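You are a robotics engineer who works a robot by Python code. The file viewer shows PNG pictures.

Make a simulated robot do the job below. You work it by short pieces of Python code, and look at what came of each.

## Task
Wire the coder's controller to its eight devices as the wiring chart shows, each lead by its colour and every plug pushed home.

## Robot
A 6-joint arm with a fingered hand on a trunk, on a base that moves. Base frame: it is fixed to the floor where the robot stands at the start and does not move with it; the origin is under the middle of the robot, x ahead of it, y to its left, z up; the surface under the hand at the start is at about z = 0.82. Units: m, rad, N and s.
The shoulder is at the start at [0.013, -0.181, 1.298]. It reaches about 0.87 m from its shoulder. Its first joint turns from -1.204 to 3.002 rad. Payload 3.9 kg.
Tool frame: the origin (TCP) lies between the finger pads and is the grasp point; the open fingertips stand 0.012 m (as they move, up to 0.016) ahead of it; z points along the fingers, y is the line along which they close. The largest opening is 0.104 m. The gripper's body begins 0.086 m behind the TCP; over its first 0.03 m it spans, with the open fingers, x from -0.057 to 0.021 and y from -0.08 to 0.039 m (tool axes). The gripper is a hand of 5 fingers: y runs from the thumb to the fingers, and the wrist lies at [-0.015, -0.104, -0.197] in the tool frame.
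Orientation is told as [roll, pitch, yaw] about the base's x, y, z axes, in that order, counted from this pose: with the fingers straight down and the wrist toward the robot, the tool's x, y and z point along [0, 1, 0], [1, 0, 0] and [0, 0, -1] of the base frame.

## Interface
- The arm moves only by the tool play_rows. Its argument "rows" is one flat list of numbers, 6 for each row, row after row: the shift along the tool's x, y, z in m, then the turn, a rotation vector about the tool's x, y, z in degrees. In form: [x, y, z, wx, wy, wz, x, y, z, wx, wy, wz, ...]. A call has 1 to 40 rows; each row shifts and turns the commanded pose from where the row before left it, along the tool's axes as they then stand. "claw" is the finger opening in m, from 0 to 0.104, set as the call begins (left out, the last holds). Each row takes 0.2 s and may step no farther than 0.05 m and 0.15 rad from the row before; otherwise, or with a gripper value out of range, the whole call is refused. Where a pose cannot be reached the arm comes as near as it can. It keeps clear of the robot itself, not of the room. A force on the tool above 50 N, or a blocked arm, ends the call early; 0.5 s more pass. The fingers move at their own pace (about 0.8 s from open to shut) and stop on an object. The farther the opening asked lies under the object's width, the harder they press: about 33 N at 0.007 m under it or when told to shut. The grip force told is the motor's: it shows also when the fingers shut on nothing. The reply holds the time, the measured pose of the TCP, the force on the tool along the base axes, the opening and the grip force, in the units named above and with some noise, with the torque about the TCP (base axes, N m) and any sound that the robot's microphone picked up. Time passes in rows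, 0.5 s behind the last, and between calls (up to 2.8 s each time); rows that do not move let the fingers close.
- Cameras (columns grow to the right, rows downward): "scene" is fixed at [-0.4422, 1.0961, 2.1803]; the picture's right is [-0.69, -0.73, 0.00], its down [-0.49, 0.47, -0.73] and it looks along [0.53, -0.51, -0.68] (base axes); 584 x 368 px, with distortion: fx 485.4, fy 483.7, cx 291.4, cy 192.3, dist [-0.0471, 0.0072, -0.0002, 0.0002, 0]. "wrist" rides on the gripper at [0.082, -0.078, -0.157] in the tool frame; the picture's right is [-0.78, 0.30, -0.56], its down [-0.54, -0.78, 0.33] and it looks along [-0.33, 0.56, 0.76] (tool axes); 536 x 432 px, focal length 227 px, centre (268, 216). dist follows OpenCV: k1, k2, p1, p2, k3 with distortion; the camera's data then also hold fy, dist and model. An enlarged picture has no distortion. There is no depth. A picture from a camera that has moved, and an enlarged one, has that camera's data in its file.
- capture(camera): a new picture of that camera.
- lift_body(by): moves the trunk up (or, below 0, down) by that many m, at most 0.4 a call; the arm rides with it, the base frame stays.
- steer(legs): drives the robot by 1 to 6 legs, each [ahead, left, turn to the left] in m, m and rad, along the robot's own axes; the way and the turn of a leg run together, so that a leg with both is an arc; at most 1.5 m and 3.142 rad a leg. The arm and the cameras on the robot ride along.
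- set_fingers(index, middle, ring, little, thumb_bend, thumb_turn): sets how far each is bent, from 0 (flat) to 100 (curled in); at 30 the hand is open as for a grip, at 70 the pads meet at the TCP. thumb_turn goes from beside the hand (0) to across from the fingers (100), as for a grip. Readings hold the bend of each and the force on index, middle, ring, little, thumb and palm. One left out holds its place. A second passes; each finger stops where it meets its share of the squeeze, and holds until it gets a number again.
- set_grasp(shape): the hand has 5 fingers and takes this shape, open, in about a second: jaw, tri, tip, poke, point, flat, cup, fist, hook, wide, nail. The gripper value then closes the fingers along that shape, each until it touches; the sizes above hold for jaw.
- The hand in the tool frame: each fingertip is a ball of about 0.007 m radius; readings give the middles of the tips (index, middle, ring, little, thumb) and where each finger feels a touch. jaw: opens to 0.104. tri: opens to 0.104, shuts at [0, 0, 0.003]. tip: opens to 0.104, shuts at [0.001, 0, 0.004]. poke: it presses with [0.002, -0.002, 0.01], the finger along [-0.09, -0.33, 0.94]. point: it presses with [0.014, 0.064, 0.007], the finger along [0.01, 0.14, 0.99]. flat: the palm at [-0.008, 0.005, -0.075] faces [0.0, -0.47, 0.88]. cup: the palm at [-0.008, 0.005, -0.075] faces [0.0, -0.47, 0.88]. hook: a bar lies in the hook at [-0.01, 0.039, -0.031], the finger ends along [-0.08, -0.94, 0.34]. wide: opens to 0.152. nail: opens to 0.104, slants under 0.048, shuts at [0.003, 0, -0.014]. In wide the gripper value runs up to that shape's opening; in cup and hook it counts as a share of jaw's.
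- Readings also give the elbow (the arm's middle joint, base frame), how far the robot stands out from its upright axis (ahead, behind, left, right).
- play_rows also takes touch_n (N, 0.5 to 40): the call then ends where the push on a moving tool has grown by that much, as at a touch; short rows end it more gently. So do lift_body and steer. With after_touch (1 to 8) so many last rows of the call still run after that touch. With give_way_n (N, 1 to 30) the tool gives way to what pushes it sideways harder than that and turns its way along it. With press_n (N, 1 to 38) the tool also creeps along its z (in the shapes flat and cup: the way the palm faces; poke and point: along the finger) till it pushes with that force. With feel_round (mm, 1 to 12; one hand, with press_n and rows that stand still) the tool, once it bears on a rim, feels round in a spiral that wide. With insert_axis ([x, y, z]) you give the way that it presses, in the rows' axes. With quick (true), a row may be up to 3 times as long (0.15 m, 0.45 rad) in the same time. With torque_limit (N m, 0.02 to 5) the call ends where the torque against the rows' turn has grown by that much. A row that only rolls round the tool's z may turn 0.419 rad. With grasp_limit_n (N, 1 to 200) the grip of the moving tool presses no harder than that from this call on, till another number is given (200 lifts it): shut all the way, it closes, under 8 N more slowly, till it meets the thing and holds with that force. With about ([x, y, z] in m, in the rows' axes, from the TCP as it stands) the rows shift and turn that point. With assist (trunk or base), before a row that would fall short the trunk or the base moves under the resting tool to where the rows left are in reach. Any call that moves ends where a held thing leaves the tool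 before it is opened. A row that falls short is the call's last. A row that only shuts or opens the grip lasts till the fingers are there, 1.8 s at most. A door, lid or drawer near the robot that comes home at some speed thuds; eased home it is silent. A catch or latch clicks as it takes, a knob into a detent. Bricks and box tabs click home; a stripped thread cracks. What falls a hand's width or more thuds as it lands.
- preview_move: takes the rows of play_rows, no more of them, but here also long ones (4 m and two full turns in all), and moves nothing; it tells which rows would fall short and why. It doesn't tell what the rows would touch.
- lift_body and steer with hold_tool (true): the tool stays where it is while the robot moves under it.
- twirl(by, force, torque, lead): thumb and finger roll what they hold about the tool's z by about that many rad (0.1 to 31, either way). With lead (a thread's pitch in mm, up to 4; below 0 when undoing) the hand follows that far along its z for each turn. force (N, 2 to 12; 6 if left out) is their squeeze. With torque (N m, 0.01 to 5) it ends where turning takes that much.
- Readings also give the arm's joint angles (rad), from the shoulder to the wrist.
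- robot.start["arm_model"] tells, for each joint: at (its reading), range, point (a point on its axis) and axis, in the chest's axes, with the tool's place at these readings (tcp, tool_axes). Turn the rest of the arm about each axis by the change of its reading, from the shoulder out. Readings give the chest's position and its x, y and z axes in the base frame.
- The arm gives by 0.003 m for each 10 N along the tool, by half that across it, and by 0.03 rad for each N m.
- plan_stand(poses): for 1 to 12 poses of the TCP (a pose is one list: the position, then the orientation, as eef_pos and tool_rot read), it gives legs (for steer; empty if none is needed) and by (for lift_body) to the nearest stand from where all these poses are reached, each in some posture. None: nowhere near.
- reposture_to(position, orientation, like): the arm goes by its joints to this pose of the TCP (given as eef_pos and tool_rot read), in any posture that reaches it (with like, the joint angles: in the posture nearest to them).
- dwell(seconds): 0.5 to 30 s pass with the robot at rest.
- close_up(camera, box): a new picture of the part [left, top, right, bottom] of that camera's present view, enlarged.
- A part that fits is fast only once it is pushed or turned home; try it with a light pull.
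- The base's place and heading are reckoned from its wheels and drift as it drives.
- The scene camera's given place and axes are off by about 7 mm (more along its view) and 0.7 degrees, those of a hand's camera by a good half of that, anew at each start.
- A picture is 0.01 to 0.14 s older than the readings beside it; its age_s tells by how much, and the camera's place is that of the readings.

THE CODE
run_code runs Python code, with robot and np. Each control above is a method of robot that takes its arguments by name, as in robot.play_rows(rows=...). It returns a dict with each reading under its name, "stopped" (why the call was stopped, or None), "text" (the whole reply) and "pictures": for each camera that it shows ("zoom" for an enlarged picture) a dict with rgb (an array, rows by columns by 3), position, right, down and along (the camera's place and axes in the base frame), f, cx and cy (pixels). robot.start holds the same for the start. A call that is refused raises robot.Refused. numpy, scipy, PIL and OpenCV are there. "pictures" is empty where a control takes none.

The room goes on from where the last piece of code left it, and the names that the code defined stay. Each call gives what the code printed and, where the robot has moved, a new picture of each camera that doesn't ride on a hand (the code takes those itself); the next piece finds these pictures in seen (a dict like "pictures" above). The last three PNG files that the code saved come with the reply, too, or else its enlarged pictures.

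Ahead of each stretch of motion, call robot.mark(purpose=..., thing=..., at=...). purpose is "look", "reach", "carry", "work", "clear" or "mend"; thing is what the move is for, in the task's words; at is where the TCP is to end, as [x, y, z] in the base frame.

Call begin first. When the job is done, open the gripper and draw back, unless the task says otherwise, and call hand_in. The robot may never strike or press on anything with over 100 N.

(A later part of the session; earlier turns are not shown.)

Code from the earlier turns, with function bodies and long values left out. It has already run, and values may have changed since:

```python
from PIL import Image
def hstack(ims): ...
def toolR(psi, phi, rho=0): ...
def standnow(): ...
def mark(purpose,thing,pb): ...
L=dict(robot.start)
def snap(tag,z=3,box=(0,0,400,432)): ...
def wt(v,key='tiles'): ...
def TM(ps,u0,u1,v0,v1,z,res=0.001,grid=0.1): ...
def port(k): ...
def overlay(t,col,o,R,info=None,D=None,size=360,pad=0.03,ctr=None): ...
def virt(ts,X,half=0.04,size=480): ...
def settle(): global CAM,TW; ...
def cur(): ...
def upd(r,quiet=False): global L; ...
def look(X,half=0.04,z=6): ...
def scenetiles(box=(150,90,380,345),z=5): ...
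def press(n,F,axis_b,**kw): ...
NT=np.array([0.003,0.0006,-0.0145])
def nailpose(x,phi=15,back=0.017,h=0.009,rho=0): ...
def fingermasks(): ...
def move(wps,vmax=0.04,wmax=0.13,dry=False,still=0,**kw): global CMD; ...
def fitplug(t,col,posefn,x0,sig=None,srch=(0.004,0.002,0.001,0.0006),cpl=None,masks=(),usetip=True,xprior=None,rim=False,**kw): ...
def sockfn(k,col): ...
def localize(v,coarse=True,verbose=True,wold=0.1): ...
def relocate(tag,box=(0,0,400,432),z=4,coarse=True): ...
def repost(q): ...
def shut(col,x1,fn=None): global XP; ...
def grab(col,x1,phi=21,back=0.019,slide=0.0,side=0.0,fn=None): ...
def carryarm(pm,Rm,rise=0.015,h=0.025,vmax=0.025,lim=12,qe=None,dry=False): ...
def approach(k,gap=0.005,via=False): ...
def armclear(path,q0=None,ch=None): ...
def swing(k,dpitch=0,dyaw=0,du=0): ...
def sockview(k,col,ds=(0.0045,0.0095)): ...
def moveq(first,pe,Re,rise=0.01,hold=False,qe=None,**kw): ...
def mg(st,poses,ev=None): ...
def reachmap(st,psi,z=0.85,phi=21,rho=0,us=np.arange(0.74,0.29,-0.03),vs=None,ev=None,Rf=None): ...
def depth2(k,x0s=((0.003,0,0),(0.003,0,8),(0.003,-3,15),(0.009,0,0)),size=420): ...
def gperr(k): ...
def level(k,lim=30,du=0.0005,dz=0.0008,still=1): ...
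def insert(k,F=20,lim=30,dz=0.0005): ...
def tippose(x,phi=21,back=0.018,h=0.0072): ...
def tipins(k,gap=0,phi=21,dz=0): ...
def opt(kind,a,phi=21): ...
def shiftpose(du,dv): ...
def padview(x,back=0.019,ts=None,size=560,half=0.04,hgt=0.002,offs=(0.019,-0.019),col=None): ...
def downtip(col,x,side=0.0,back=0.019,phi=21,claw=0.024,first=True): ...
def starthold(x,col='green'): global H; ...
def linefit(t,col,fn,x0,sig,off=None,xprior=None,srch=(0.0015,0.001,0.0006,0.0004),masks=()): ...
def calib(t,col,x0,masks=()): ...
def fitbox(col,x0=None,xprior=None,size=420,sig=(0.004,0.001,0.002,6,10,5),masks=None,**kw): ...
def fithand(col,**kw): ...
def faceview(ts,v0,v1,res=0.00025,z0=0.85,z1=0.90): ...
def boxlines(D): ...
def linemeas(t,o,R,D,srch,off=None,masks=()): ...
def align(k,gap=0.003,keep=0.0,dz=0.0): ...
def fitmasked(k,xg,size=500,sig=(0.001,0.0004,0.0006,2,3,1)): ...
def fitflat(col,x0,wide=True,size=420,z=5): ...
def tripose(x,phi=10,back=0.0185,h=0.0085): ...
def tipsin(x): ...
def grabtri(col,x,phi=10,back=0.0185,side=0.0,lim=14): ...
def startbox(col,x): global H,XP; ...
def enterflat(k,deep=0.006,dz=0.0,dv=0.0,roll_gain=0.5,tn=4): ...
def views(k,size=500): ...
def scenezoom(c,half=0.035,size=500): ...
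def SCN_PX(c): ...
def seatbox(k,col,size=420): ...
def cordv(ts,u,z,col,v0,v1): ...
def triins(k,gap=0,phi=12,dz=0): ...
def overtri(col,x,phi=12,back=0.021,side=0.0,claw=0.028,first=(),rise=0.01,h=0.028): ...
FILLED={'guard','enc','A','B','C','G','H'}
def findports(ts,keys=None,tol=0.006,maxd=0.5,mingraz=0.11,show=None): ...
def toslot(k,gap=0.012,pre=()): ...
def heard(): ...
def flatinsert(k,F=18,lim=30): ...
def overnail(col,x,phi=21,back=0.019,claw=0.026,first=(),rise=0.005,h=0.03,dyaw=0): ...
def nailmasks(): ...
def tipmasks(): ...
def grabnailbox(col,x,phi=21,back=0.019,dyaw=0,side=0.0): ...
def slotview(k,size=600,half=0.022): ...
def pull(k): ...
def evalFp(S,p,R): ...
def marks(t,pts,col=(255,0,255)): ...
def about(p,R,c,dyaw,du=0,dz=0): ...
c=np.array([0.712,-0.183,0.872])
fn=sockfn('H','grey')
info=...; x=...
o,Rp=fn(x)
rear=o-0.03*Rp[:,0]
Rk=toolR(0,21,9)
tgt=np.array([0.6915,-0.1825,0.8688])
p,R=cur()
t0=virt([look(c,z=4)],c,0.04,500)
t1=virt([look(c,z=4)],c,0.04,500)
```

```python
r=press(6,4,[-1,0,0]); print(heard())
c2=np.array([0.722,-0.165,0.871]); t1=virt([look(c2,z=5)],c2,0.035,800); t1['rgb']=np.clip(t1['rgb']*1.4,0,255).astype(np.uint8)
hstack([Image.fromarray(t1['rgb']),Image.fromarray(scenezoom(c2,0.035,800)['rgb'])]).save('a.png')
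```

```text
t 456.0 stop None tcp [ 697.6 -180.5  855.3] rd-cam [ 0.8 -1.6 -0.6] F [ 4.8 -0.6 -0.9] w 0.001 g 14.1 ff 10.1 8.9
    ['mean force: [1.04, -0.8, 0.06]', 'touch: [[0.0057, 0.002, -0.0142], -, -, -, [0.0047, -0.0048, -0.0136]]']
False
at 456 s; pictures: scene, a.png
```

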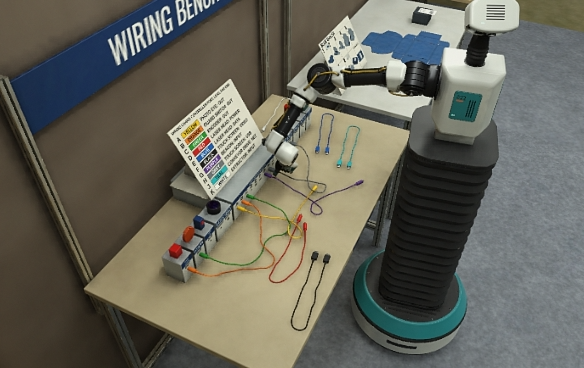

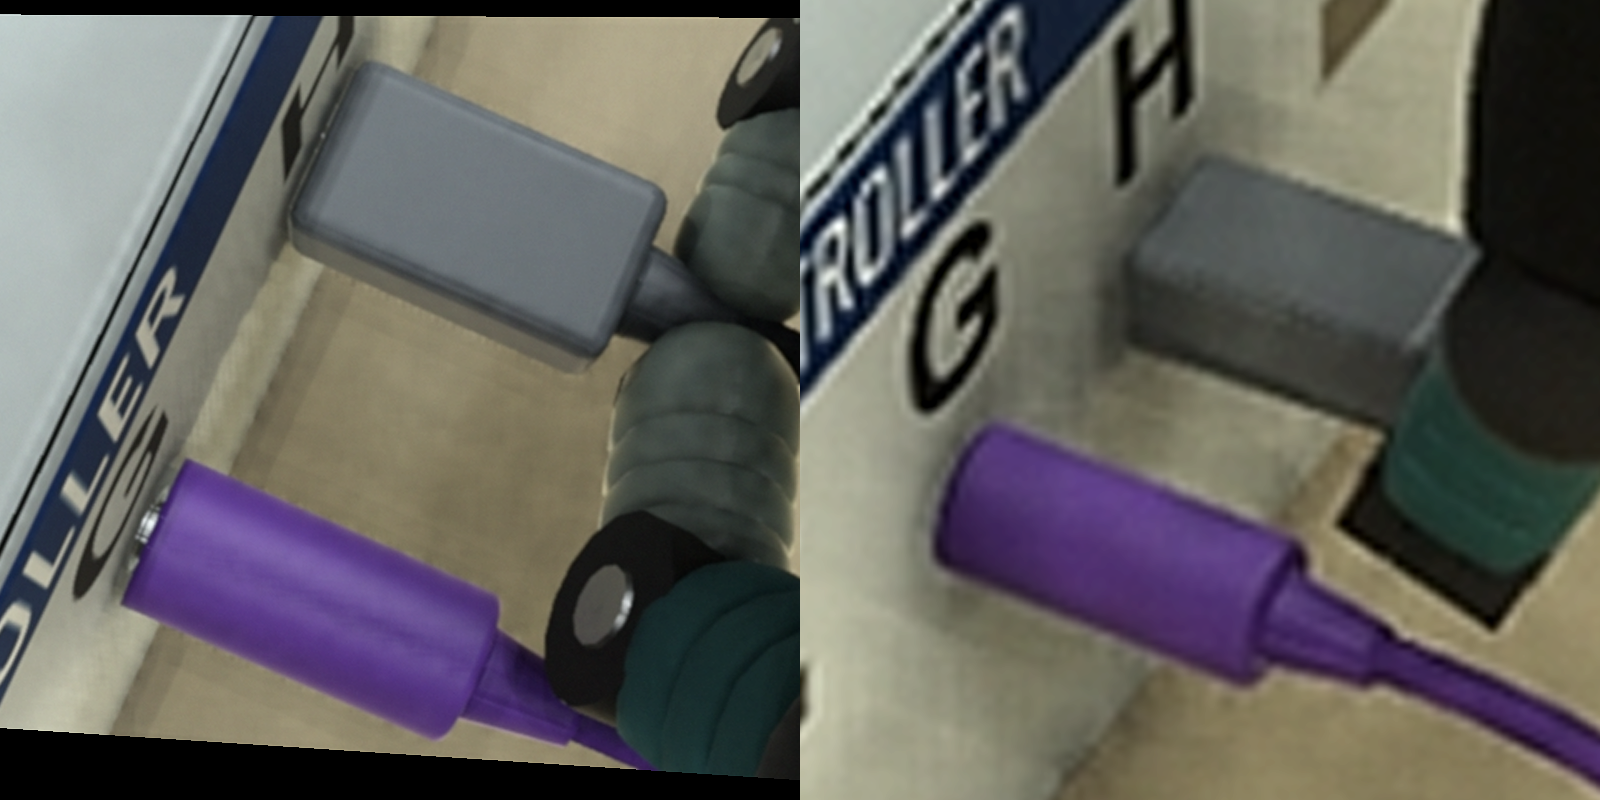

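```python
print(L['time_s'],cur()[0],L['gripper_width'])
fnG=sockfn('G','purple'); cG=port('G')-[0.016,0,0]; tG=virt([look(cG,z=6)],cG,0.03,600); tG['rgb']=np.clip(tG['rgb']*1.3,0,255).astype(np.uint8)
xG,info=fitplug(tG,'purple',fnG,np.array([0.008,0,3]),sig=(0.01,8,10),masks=fingermasks(),usetip=False,rim=True,srch=(0.003,0.002,0.001,0.0007)); print(xG,info['n'],info['rms'])
o,Rp=fnG(xG); rearG=o-0.03*Rp[:,0]; print(rearG)
for ro in (0,-8,-15):
    Rk=toolR(0,21,ro); tg=rearG-0.0085*Rp[:,0]; print(ro,[round(mg(standnow(),[(tg+d-Rk@NT,Rk)],evalFp),2) for d in ([0,0,0.02],[0,0,0],[0.008,0,0])])
hstack([overlay(tG,'purple',o,Rp,info,size=600,pad=0.03,ctr=cG),overlay(scenezoom(cG,0.03,600),'purple',o,Rp,size=600,pad=0.03,ctr=cG)]).save('a.png')
```

```text
456.0 [ 0.698 -0.181  0.855] 0.001
[0.011 2.247 8.846] 100 0.1874610843574601
[ 0.707 -0.147  0.866]
0 [0.37, 0.38, 0.4]
-8 [0.22, 0.24, 0.21]
-15 [0.09, 0.01, -1.0]
at 456 s; pictures: a.png
```

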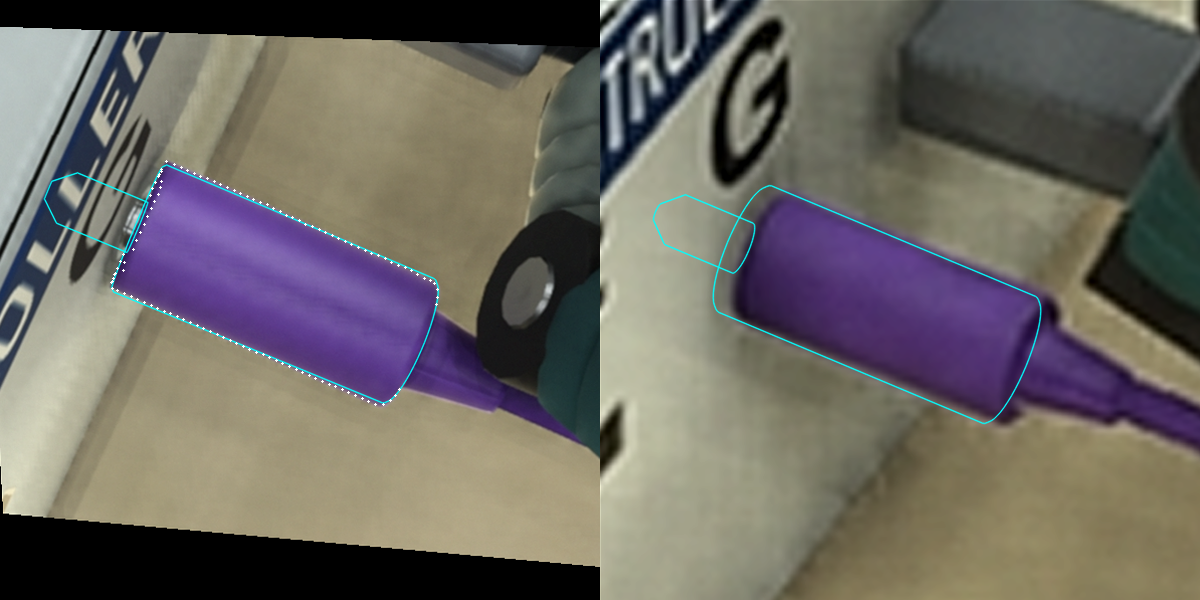

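```python
mark('mend','purple lead plug in socket G (levered out a little; seat it again)',np.array([0.697,-0.146,0.853]))
upd(robot.play_rows(rows=[0.]*6,claw=0.012))
p,R=cur(); Rk=toolR(0,21,-9); tg=np.array([0.6945,-0.146,0.8865])
move([(p+[-0.004,0,0.019],R,0.008),(tg-Rk@NT,Rk,0.012)],wmax=0.09,still=1); settle()
v=relocate('Gfix',box=(0,0,400,432),z=5,coarse=False)
p,R=cur(); print([(p+R@np.array(L['fingertips'][k])).round(4) for k in (0,4)])
tG=virt([look(cG,z=5)],cG,0.035,700); tG['rgb']=np.clip(tG['rgb']*1.3,0,255).astype(np.uint8)
xG,info=fitplug(tG,'purple',fnG,np.array([0.008,0,6]),sig=(0.01,8,10),masks=fingermasks(),usetip=False,rim=True,srch=(0.003,0.002,0.001,0.0007)); print(xG,info['n'],info['rms'])
o,Rp=fnG(xG); rearG=o-0.03*Rp[:,0]; print(rearG)
overlay(tG,'purple',o,Rp,info,size=700,pad=0.035,ctr=cG).save('a.png')
```

```text
t 459.0 stop None tcp [ 696.9 -182.5  857.9] rd-cam [ 1.2 -1.  -1.8] F [-0.1 -0.6 -0.6] w 0.0133 g 0.1 ff 0.1 0.1
    ['mean force: [0.52, 0.36, -0.16]']
t 461.1 stop None tcp [ 694.  -145.   870.5] rd-cam [ 0.6 -2.6  0.5] F [ 0.1 -0.6  1. ] w 0.0133 g 0.1 ff 0.1 0.0
    miss mm [-2.9  2.7 -1.5] deg [ 0.08  0.   -0.13] margin 0.17
located; shift mm [0.  0.3] yaw -0.24 stand [ 0.056 -0.372 99.638  0.05 ] resid dv,dz {}
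[array([ 0.691, -0.157,  0.887]), array([ 0.691, -0.129,  0.883])]
[0.01  1.87  8.785] 100 0.06008533847197742
[ 0.706 -0.147  0.866]
at 461 s; pictures: scene, a.png
```

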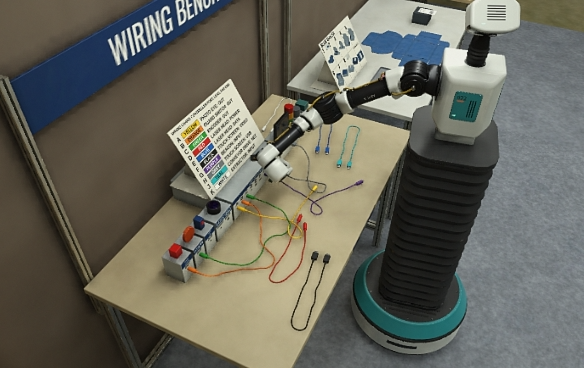

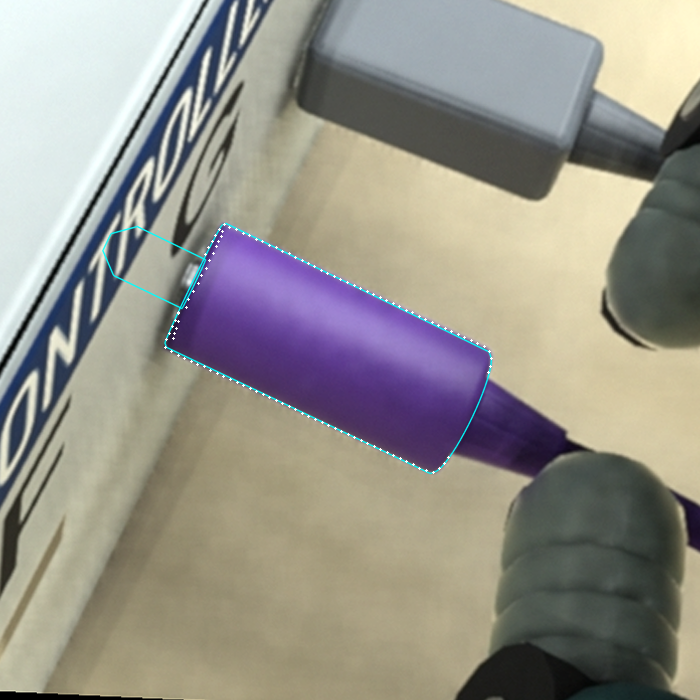

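```python
tg=rearG-0.0085*Rp[:,0]+[0,0,0.0012]; p,R=cur()
move([(tg+[0,0,0.009]-Rk@NT,Rk,0.006),(tg-Rk@NT,Rk,0.004)],touch_n=2)
p,R=cur(); print([(p+R@np.array(L['fingertips'][k])).round(4) for k in (0,4)],tg)
t0=virt([look(cG,z=5)],cG,0.035,600); t0['rgb']=np.clip(t0['rgb']*1.3,0,255).astype(np.uint8); Image.fromarray(t0['rgb']).save('a.png')
```

```text
t 462.9 stop stopped in row 6: the force on the tool changed by as much as was asked; the commanded pose now lies on the row's line, as far along as the tool got tcp [ 701.2 -149.7  854. ] rd-cam [ 0.7 -1.7  1.2] F [-0.8  0.2  0.5] w 0.012 g 0.0 ff 0.0 0.1
    ["stopped in row 6: the force on the tool changed by as much as was asked; the commanded pose now lies on the row's line, as far along as the tool got"]
    miss mm [ 0.8 -1.3  2.5] deg [0.05 0.04 0.03] margin 0.18
[array([ 0.7 , -0.16,  0.87]), array([ 0.698, -0.134,  0.866])] [ 0.698 -0.147  0.866]
at 463 s; pictures: scene, a.png
```

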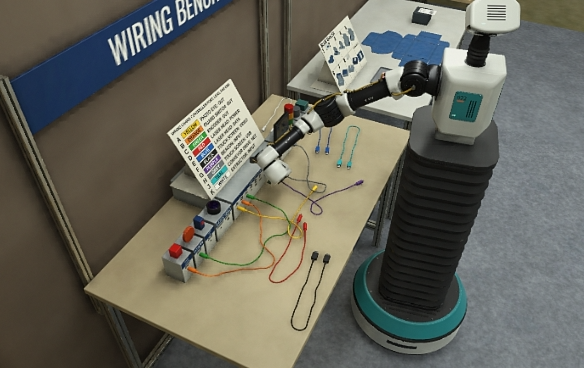

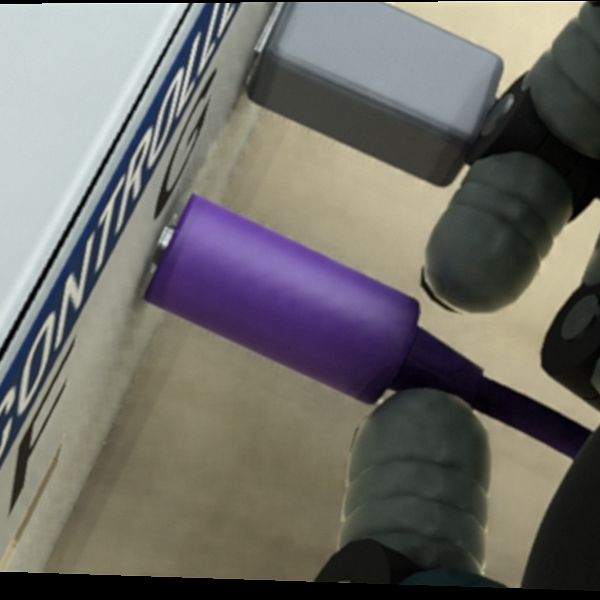

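```python
mark('work','purple lead plug into controller socket G',cur()[0]+[0.003,0,0.004])
upd(robot.play_rows(rows=[0.]*6,claw=0.0,grasp_limit_n=12)); print(L['touch'])
p,R=cur(); move([(p+[0.002,0.0005,0.0045],R)],vmax=0.0015); s1=heard()
press(6,16,[1,0,0]); print(s1,heard())
c2=np.array([0.722,-0.165,0.871]); t1=virt([look(c2,z=5)],c2,0.035,800); t1['rgb']=np.clip(t1['rgb']*1.4,0,255).astype(np.uint8)
hstack([Image.fromarray(t1['rgb']),Image.fromarray(scenezoom(c2,0.035,800)['rgb'])]).save('a.png')
```

```text
t 464.2 stop None tcp [ 699.7 -150.7  853.7] rd-cam [ 3.1 -1.9  0.8] F [-3.2 -0.5 -0.3] w 0.0032 g 8.5 ff 6.4 4.7
    ['mean force: [-0.94, -0.43, 0.27]', 'touch: [[0.0061, 0.0028, -0.0108], -, -, -, [0.004, -0.0065, -0.0128]]']
[[0.0061, 0.0028, -0.0108], None, None, None, [0.004, -0.0065, -0.0128]]
t 465.3 stop None tcp [ 699.8 -149.7  858.4] rd-cam [ 0.8 -1.2  0.3] F [-5.5 -1.7 -1.1] w 0.0013 g 11.9 ff 14.2 9.1
    ['touch: [[0.0059, 0.001, -0.0099], -, -, -, [0.0034, -0.0049, -0.0134]]']
    miss mm [-1.9  0.5  0.2] deg [ 0.05  0.17 -0.06] margin 0.22
t 466.7 stop None tcp [ 700.6 -148.1  858.8] rd-cam [ 1.4 -3.5 -1.2] F [-16.7  -0.9  -1.6] w 0.0014 g 12.3 ff 24.1 8.9
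    ['mean force: [-12.03, -6.98, -1.75]', 'touch: [[0.006, 0.0008, -0.0088], -, -, -, [0.0033, -0.0054, -0.0127]]']
False False
at 467 s; pictures: scene, a.png
```

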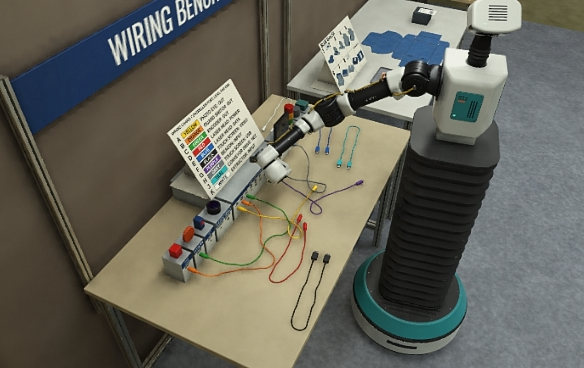

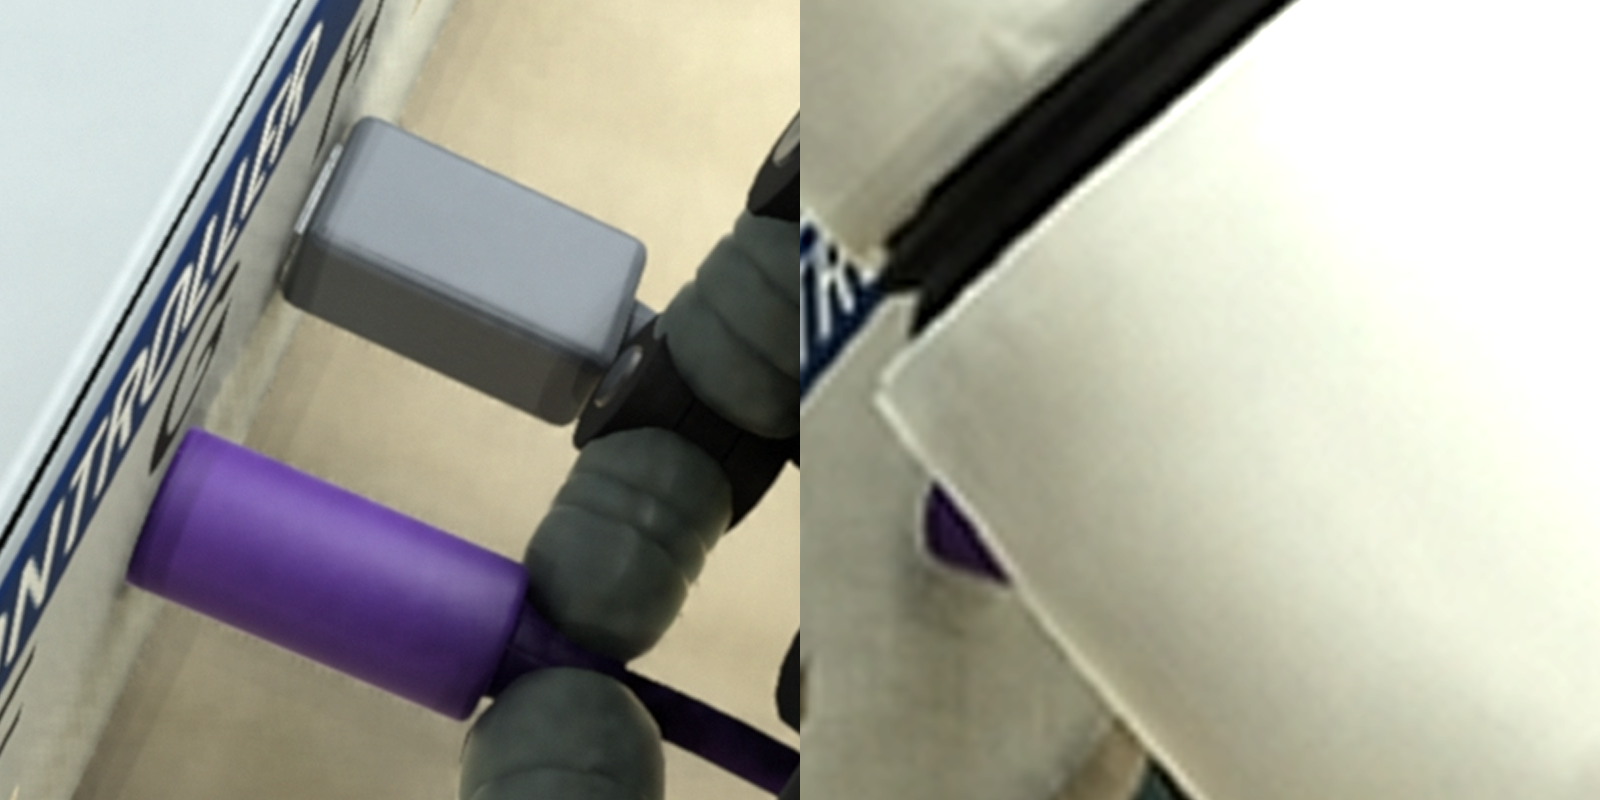

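```python
r=press(5,3,[-1,0,0])
mark('clear','purple lead plug in socket G',cur()[0]+[-0.02,0,0.03])
upd(robot.play_rows(rows=[0.]*6,claw=0.009))
p,R=cur(); ph,Rh=nailpose(np.array([0.555,-0.187,-25]),15,0.0,0.055)
mark('mend','grey lead (lift its curl off the yellow plug)',ph-[0,0,0.04])
moveq([(p+[-0.008,0,0.022],R,0.008)],ph,Rh,rise=0.015)
settle(); v=relocate('curl2',box=(0,0,536,432),z=4,coarse=False); SN=scenetiles()
a=TM(wt(v),0.47,0.61,-0.28,-0.13,0.836,res=0.00025,grid=0.02); b=TM(SN,0.47,0.61,-0.28,-0.13,0.836,res=0.00025,grid=0.02)
hstack([a,b]).save('a.png'); print(wt(v)[0]['position'])
hstack([Image.fromarray(scenezoom(c2,0.035,500)['rgb']),Image.fromarray(v['base']['rgb'])]).save('b.png')
```

```text
t 467.9 stop None tcp [ 698.  -149.3  859.6] rd-cam [ 0.8 -1.1 -1. ] F [5.6 0.3 0.2] w 0.0 g 12.9 ff 8.3 9.7
    ['mean force: [0.47, 0.31, -1.75]', 'touch: [[0.0036, 0.0011, -0.0116], -, -, -, [0.0052, -0.0058, -0.0108]]']
t 469.9 stop None tcp [ 697.3 -149.9  859.2] rd-cam [ 1.7 -1.2  1.1] F [-0.2 -0.5 -0.7] w 0.0104 g 0.1 ff 0.0 0.0
    ['mean force: [-0.22, -0.01, -0.39]']
jplan qe [-0.49  1.17  1.3  -1.84  1.69  0.4 ] min sv 0.052 flips 0 elbow 1.19 col 0.32 max tilt 23
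[[0.689, -0.15, 0.881], [0.667, -0.156, 0.885], [0.645, -0.162, 0.887], [0.623, -0.168, 0.885], [0.601, -0.174, 0.881], [0.578, -0.181, 0.873], [0.556, -0.187, 0.86]]
t 472.8 stop None tcp [ 554.4 -185.1  858.7] rd-cam [-0.8 -3.8 -0.6] F [ 0.2  0.1 -0.6] w 0.0104 g 0.0 ff 0.0 0.0
    miss mm [-1.6  1.8 -1.5] deg [ 0.06  0.11 -0.08] margin 0.15
located; shift mm [0.1 0.1] yaw -0.05 stand [ 0.056 -0.371 99.583  0.05 ] resid dv,dz {'beacon': (3.3, 1.2)}
[ 0.621 -0.132  1.039]
at 473 s; pictures: scene, a.png, b.png
```

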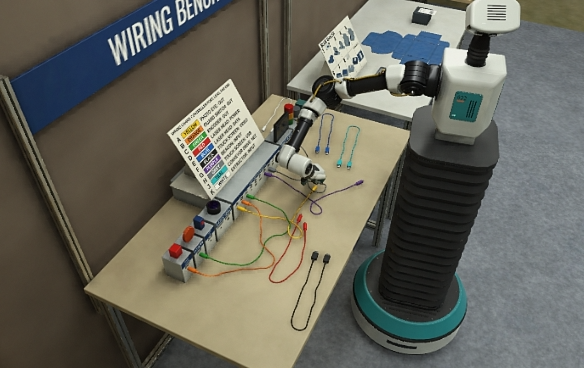

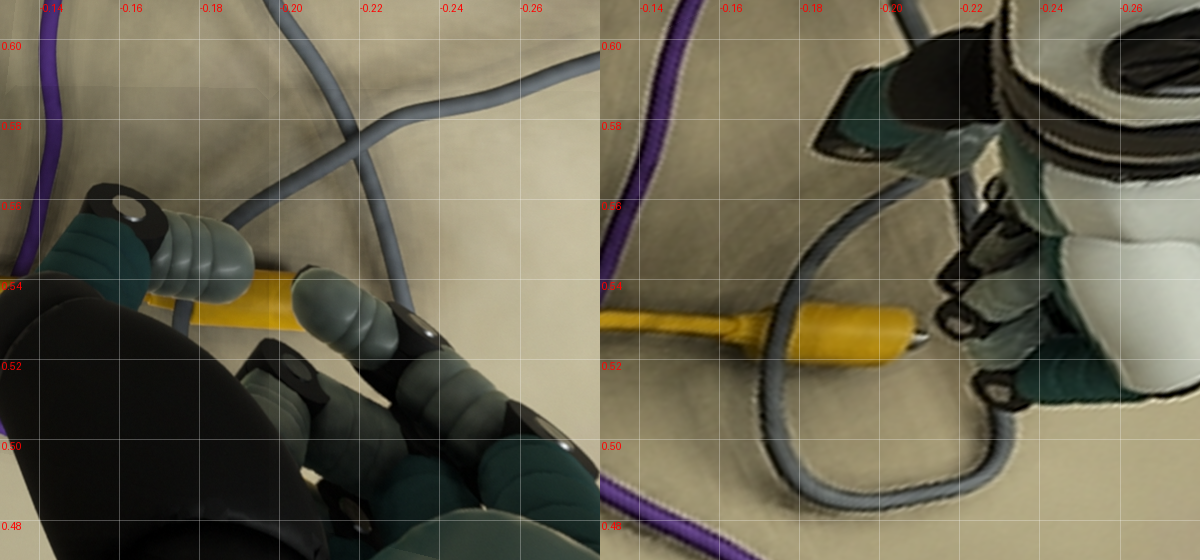

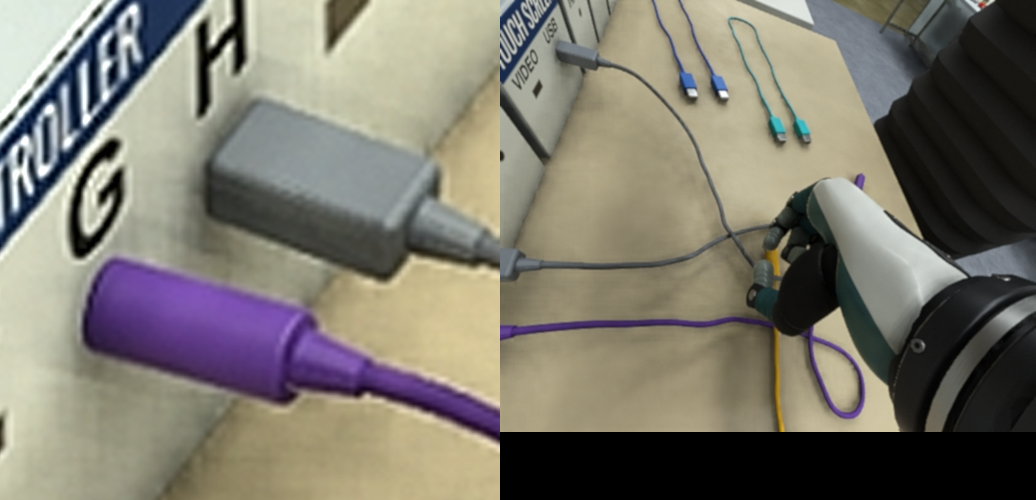

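```python
def relocate(tag,box=(0,0,400,432),z=4,coarse=True):
    v=snap(tag,z,box)
    try:
        if coarse or len(findports(wt(v),tol=0.004))>=2: localize(v,coarse=coarse)
        else: print('no sockets in view')
    except Exception as e: print('no localisation',repr(e))
    return v
Rk=toolR(0,15); ck=np.array([0.510,-0.1735,0.8285]); rb=np.array([0.52,-0.255,0.842])
print([round(mg(standnow(),[(q-Rk@NT,Rk)],evalFp),2) for q in (ck+[0,0,0.025],ck,ck+[0,-0.04,0.018],rb)])
move([(ck+[0.003,0,0.028]-Rk@NT,Rk,0.015)],claw=0.016,still=1); settle()
p,R=cur(); print([(p+R@np.array(L['fingertips'][k])).round(4) for k in (0,4)])
c=np.array([0.515,-0.18,0.834]); t=virt([look(c,z=4)],c,0.04,700); t['rgb']=np.clip(t['rgb']*1.3,0,255).astype(np.uint8)
marks(t,[[0.510,-0.1735,0.834],[0.510,-0.1735,0.824]]).save('a.png')
```

```text
[0.2, 0.2, 0.32, 0.4]
t 474.3 stop None tcp [ 514.4 -173.3  843.9] rd-cam [ 1.4 -2.3 -0.1] F [ 0.4 -0.6  0.8] w 0.0154 g 0.1 ff 0.0 0.1
    miss mm [ 0.5 -0.4  2.2] deg [0.04 0.01 0.33] margin 0.18
[array([ 0.513, -0.188,  0.858]), array([ 0.513, -0.157,  0.86 ])]
at 474 s; pictures: scene, a.png
```

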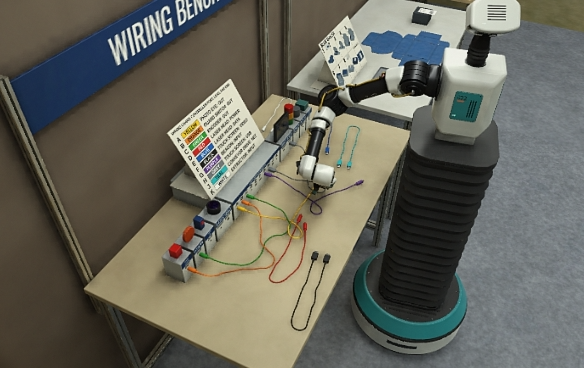

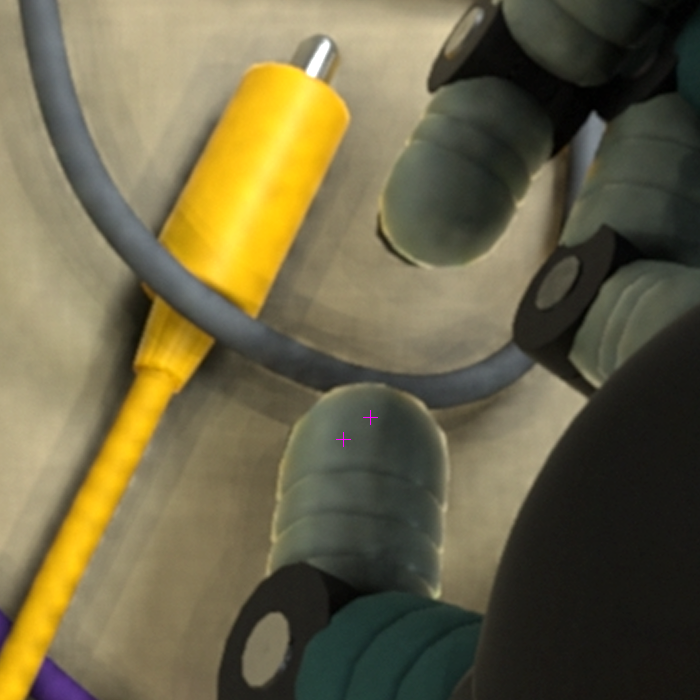

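```python
import inspect, time
settle()
p,R=cur(); print(p.round(4), standnow().round(3), L['shape'], L['gripper_width'])
X=np.array([0.512,-0.19,0.83])
t=virt([look(X,z=3)],X,0.07,700); t['rgb']=np.clip(t['rgb']*1.2,0,255).astype(np.uint8)
im1=marks(t,[[0.510,-0.178,0.8285]])
full=Image.fromarray(CAM['rgb']).resize((868,700))
hstack([im1,full]).save('a.png')
ts=scenetiles()
Image.fromarray(np.array(TM(ts,0.28,0.80,-0.62,0.45,0.825,res=0.0008))).save('b.png')
```

```text
[ 0.514 -0.173  0.844] [ 0.056 -0.371 99.583  0.05 ] nail 0.0154
at 474 s; pictures: a.png, b.png
```

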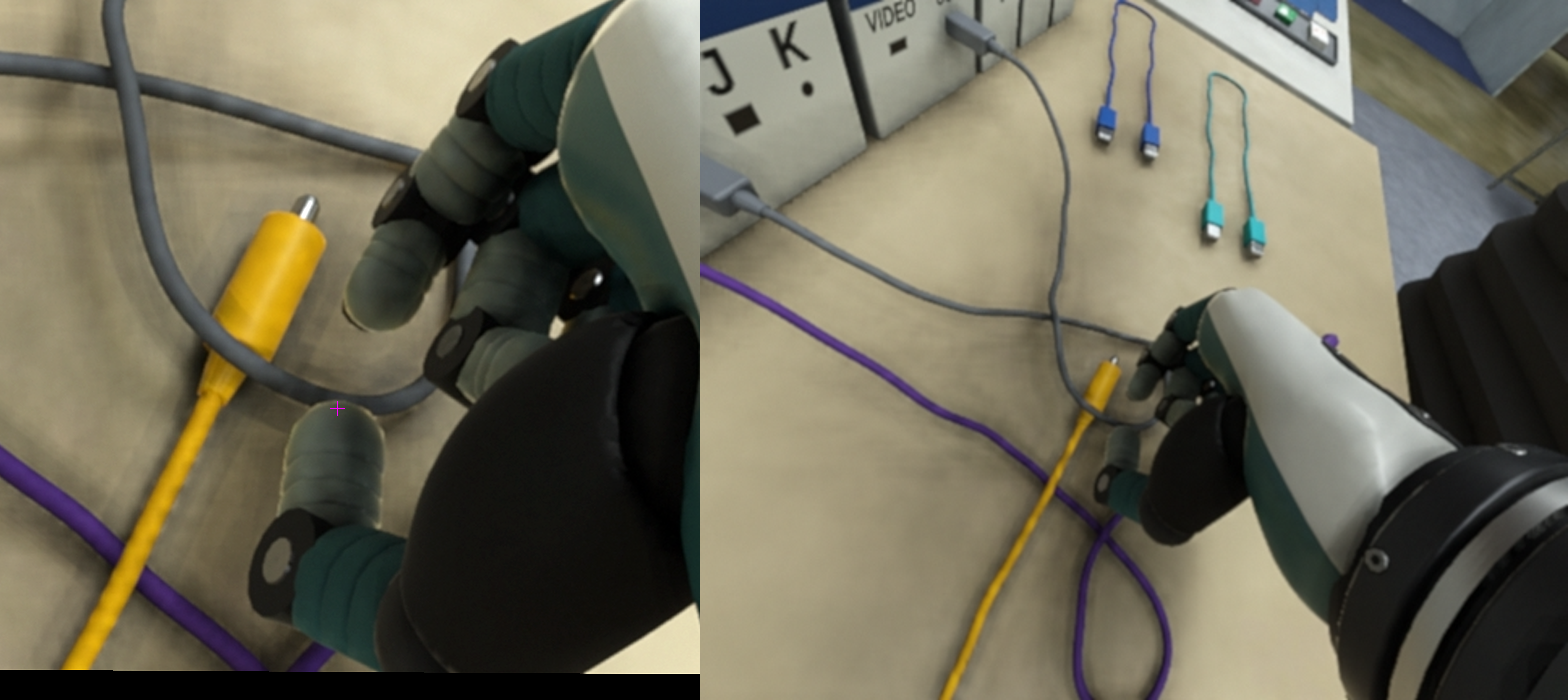

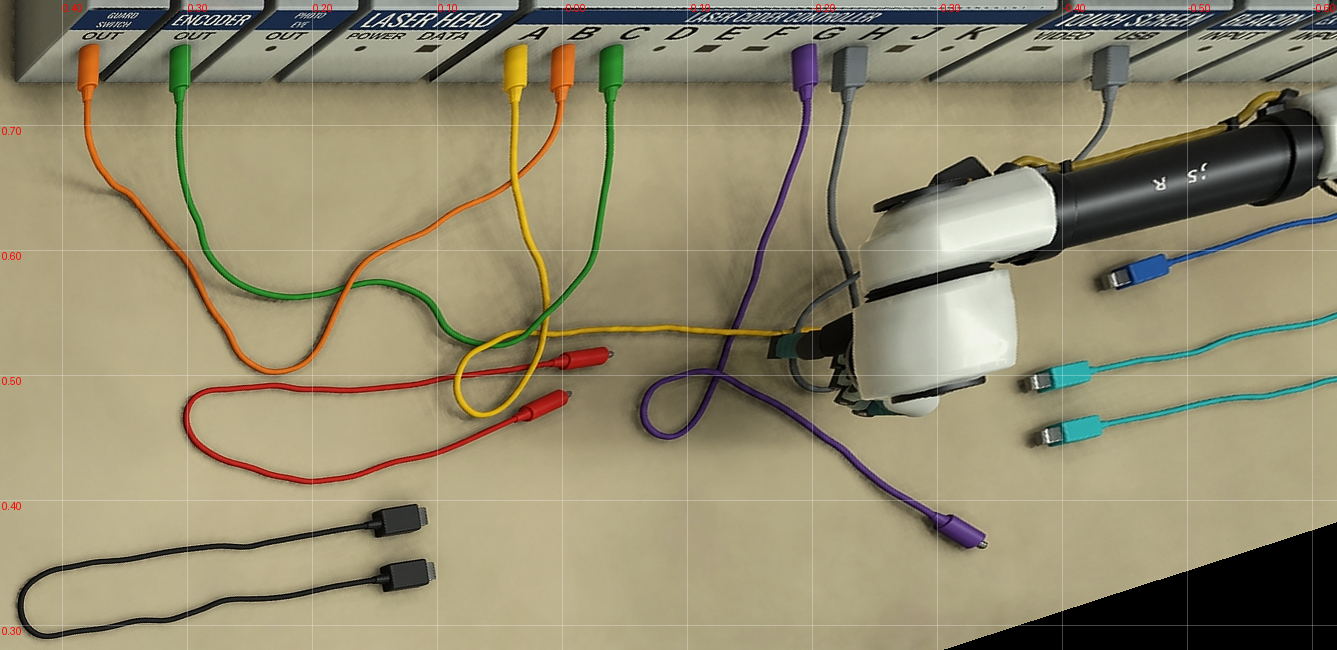

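```python
p,R=cur(); print(NT, [ (p+R@np.array(L['fingertips'][k])).round(4) for k in (0,4)])
R0=toolR(0,15); pg=np.array([0.510,-0.178,0.8285])-R0@NT
mark('mend','grey lead cord lying over the yellow plug',pg)
move([(pg+[0,0,0.014],R0,0.012),(pg,R0,0.006)])
p,R=cur(); print([ (p+R@np.array(L['fingertips'][k])).round(4) for k in (0,4)])
X=np.array([0.512,-0.19,0.83])
t=virt([look(X,z=3)],X,0.06,600); t['rgb']=np.clip(t['rgb']*1.2,0,255).astype(np.uint8)
marks(t,[[0.510,-0.178,0.8285]]).save('a.png')
```

```text
[ 0.003  0.001 -0.015] [array([ 0.513, -0.188,  0.858]), array([ 0.513, -0.157,  0.86 ])]
t 475.7 stop None tcp [ 509.6 -178.1  813.7] rd-cam [ 2.1 -3.3  0.2] F [-0.2 -0.7  1.3] w 0.0155 g 0.0 ff 0.1 1.0
    ['touch: [-, -, -, -, [-0.0017, -0.0175, -0.0085]]']
    miss mm [-1.3 -0.7 -0. ] deg [-0.42 -0.07 -0.23] margin 0.19
[array([ 0.508, -0.193,  0.828]), array([ 0.508, -0.162,  0.83 ])]
at 476 s; pictures: scene, a.png
```

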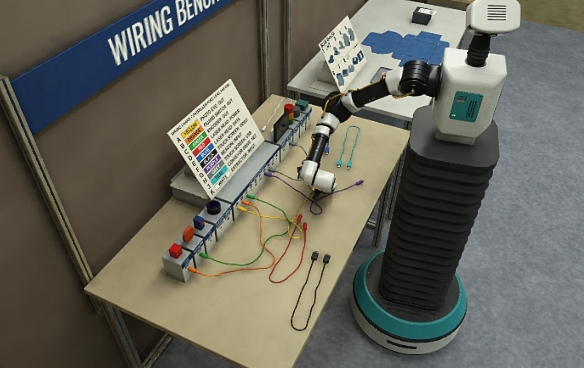

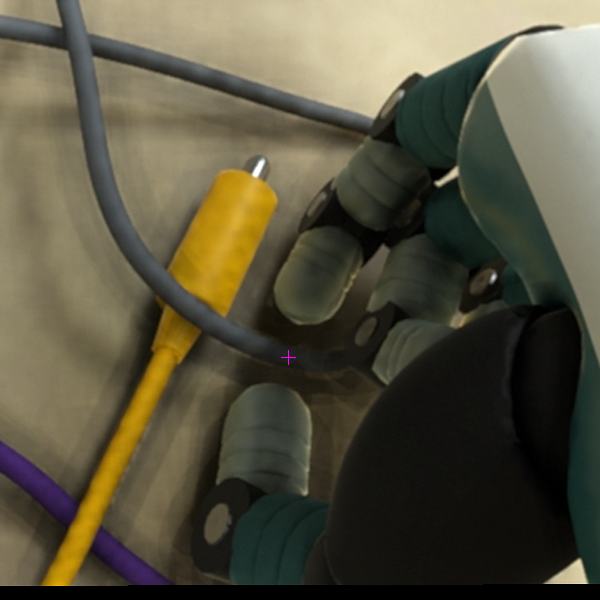

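```python
upd(robot.play_rows(rows=[0.]*6,claw=0.0,grasp_limit_n=3))
print(L['finger forces'])
p,R=cur()
X=np.array([0.512,-0.19,0.83])
t=virt([look(X,z=3)],X,0.06,600); t['rgb']=np.clip(t['rgb']*1.2,0,255).astype(np.uint8)
marks(t,[[0.510,-0.178,0.8285]]).save('a.png')
```

```text
t 476.8 stop None tcp [ 509.6 -178.1  813.8] rd-cam [ 2.1 -3.4  0.2] F [-0.2 -0.6  0.8] w 0.0012 g 3.1 ff 0.1 0.4
    ['mean force: [-0.02, -0.03, 0.21]', 'touch: [-, -, -, -, [-0.0014, -0.0117, -0.0083]]']
[0.1, 0.0, 0.1, 0.0, 0.4, 0.0]
at 477 s; pictures: scene, a.png
```

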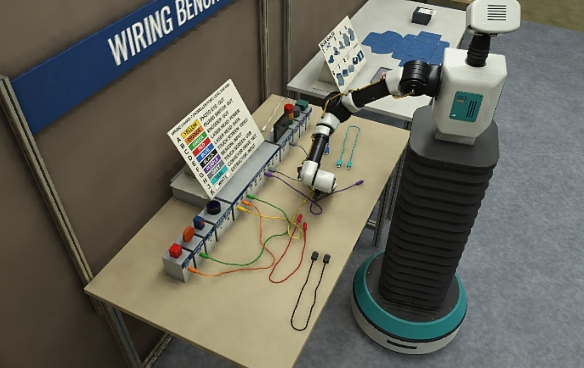

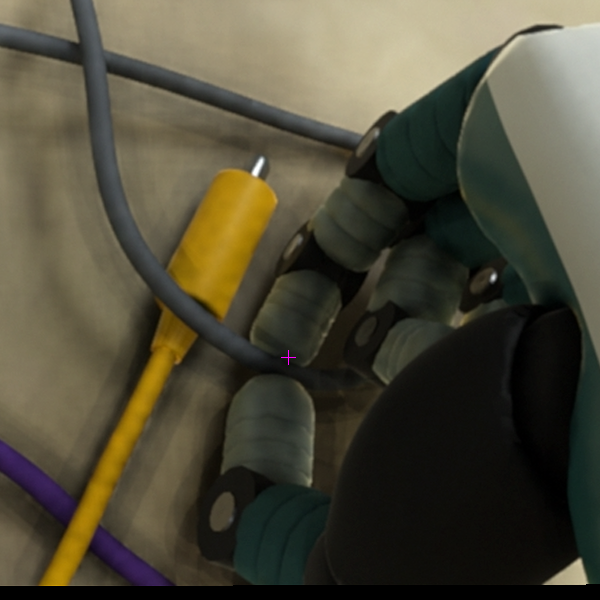

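```python
p,R=cur()
mark('mend','grey lead cord, off the yellow plug',np.array([0.52,-0.255,0.842])-R0@NT)
move([(p+[0,0,0.012],R0,0.006),(p+[0.001,-0.012,0.017],R0,0.008)],claw=0.0,grasp_limit_n=3)
p,R=cur(); X=p+R@NT+[0.01,-0.01,-0.005]
t=virt([look(X,z=3)],X,0.07,600); t['rgb']=np.clip(t['rgb']*1.2,0,255).astype(np.uint8)
hstack([Image.fromarray(t['rgb']),Image.fromarray(CAM['rgb']).resize((744,600))]).save('a.png')
```

```text
t 478.5 stop None tcp [ 511.9 -189.8  828.7] rd-cam [ 1.2 -2.5 -0.1] F [ 0.4  1.1 -1. ] w 0.0011 g 3.0 ff 0.0 0.0
    miss mm [ 1.2  0.3 -2.2] deg [ 0.42 -0.17 -0.19] margin 0.19
at 478 s; pictures: scene, a.png
```

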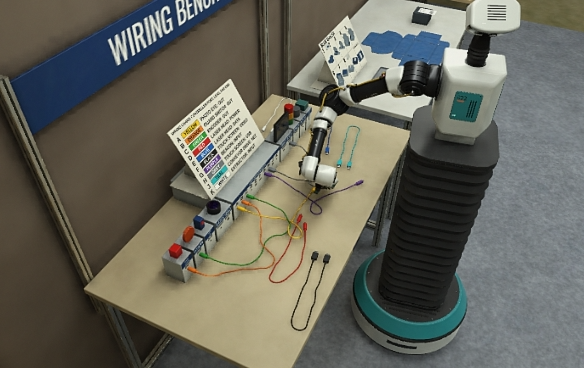

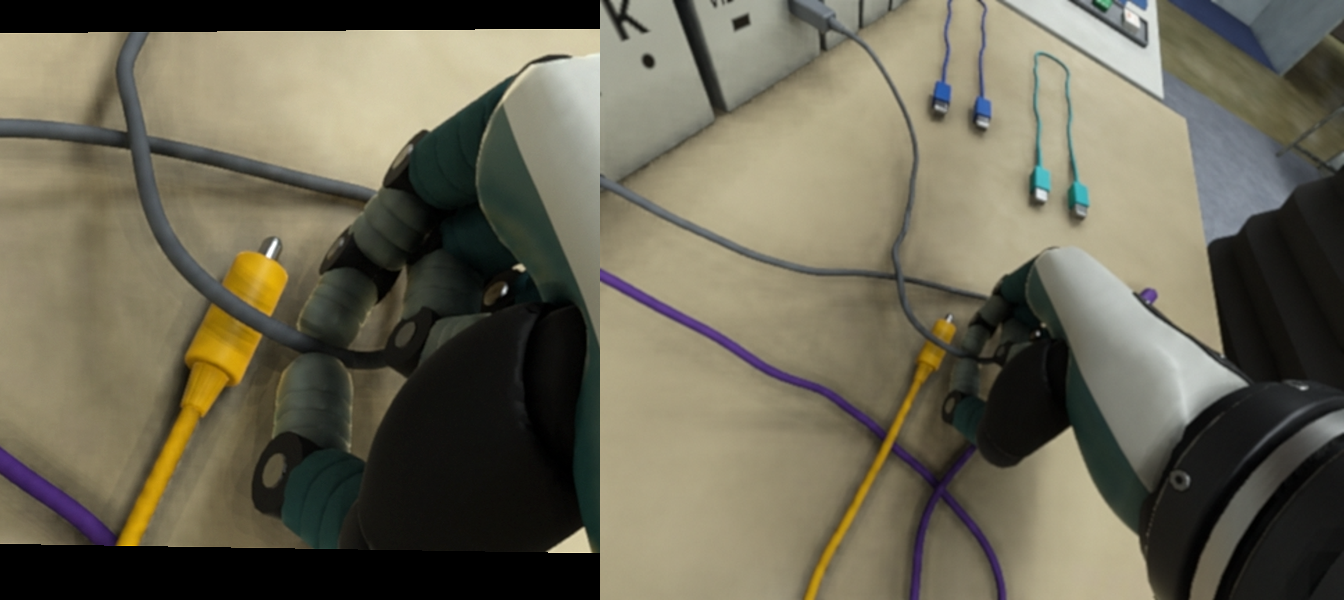

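```python
p,R=cur()
pe=np.array([0.518,-0.256,0.843])-R0@NT
move([(np.r_[0.514,-0.215,p[2]+0.004],R0,0.012),(pe,R0,0.010)],claw=0.0,grasp_limit_n=3)
p,R=cur(); X=p+R@NT+[0.01,0.01,-0.005]
t=virt([look(X,z=2.5)],X,0.09,600); t['rgb']=np.clip(t['rgb']*1.2,0,255).astype(np.uint8)
hstack([Image.fromarray(t['rgb']),Image.fromarray(CAM['rgb']).resize((744,600))]).save('a.png')
ts=scenetiles()
Image.fromarray(np.array(TM(ts,0.33,0.80,-0.55,0.1,0.825,res=0.0007))).save('b.png')
```

```text
t 480.5 stop None tcp [ 517.9 -255.5  829.8] rd-cam [ 1.2 -4.  -0.2] F [-0.5  0.3 -0.2] w 0.0011 g 3.2 ff 0.0 0.1
    miss mm [-1.  -0.1  1.6] deg [-0.32  0.26  0.08] margin 0.25
at 481 s; pictures: scene, a.png, b.png
```

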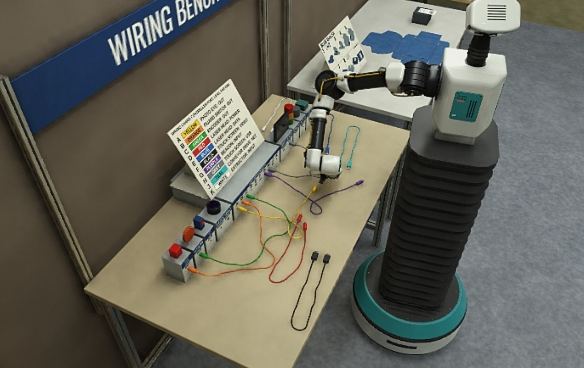

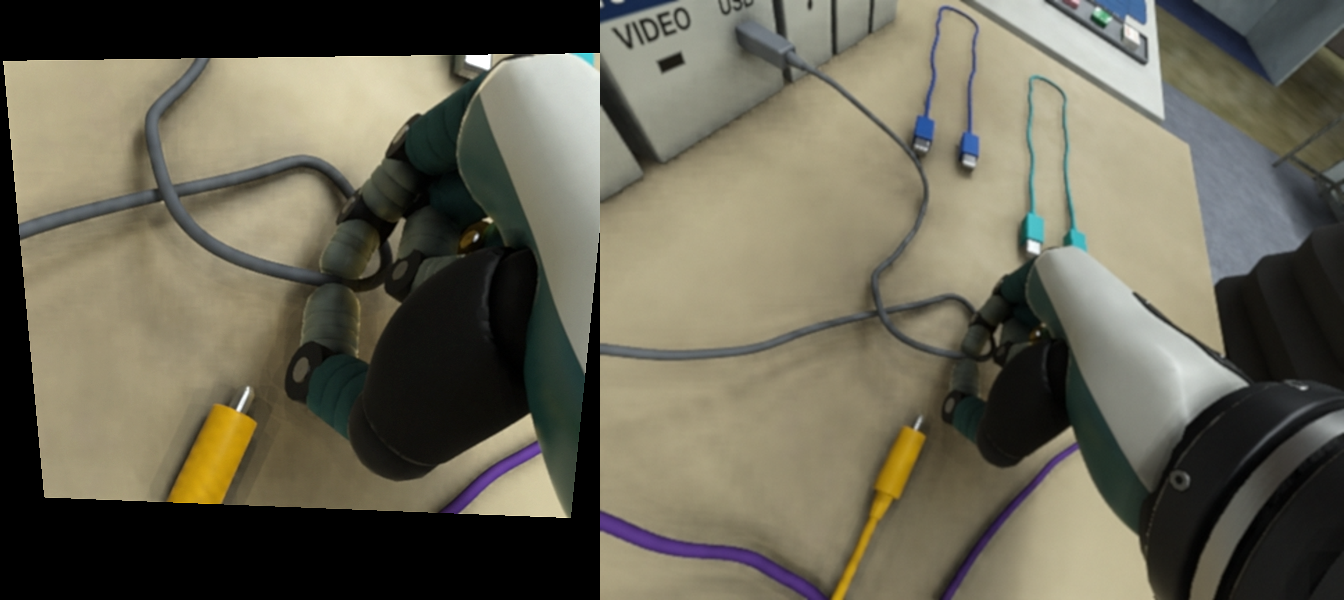

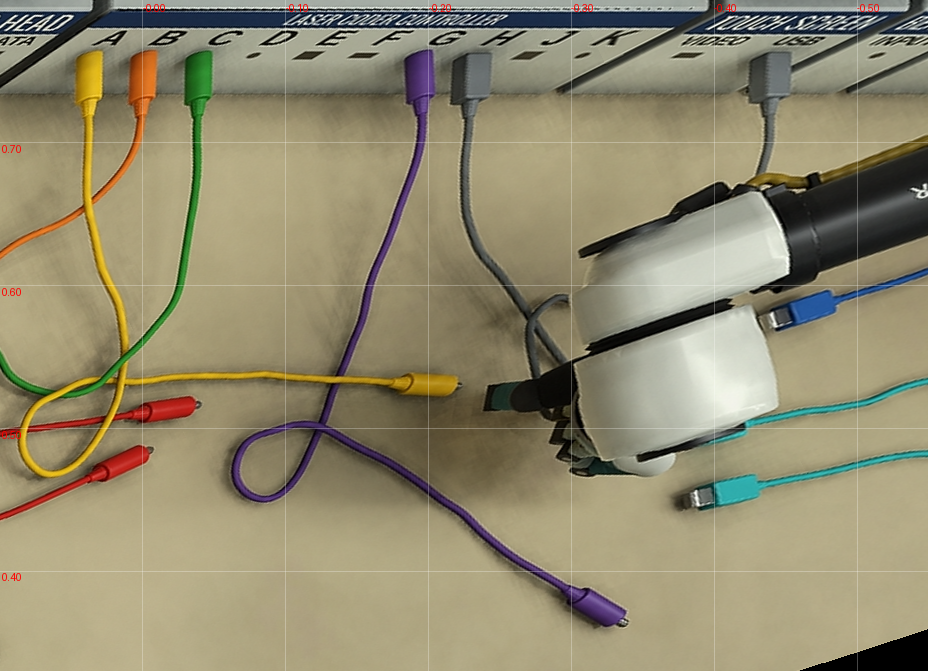

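```python
p,R=cur()
pe=np.array([0.518,-0.262,0.8315])-R0@NT
mark('clear','grey lead cord',pe+[0,0,0.035])
move([(pe,R0,0.008)],claw=0.0,grasp_limit_n=3)
move([(pe+[0,0,0.0005],R0,0.001),(pe+[0,-0.002,0.002],R0,0.002),(pe+[-0.002,-0.004,0.035],R0,0.010)],claw=0.030)
p,R=cur(); X=np.array([0.53,-0.255,0.825])
t=virt([look(X,z=2.5)],X,0.09,600); t['rgb']=np.clip(t['rgb']*1.2,0,255).astype(np.uint8)
hstack([Image.fromarray(t['rgb']),Image.fromarray(CAM['rgb']).resize((744,600))]).save('a.png')
```

```text
t 481.6 stop None tcp [ 519.8 -259.5  815.8] rd-cam [ 1.2 -3.8  0.8] F [-0.5  0.4  0.1] w 0.0011 g 2.9 ff 0.0 0.0
    miss mm [ 1.   1.9 -0.9] deg [-0.05 -0.08  0.03] margin 0.41
t 484.5 stop None tcp [ 514.7 -268.4  852.8] rd-cam [ 2.5 -1.3 -0.5] F [-0.7  0.6  0.4] w 0.0308 g 0.0 ff 0.1 0.0
    miss mm [-2.2 -3.   1.1] deg [-0.06 -0.14  0.21] margin 0.26
at 485 s; pictures: scene, a.png
```

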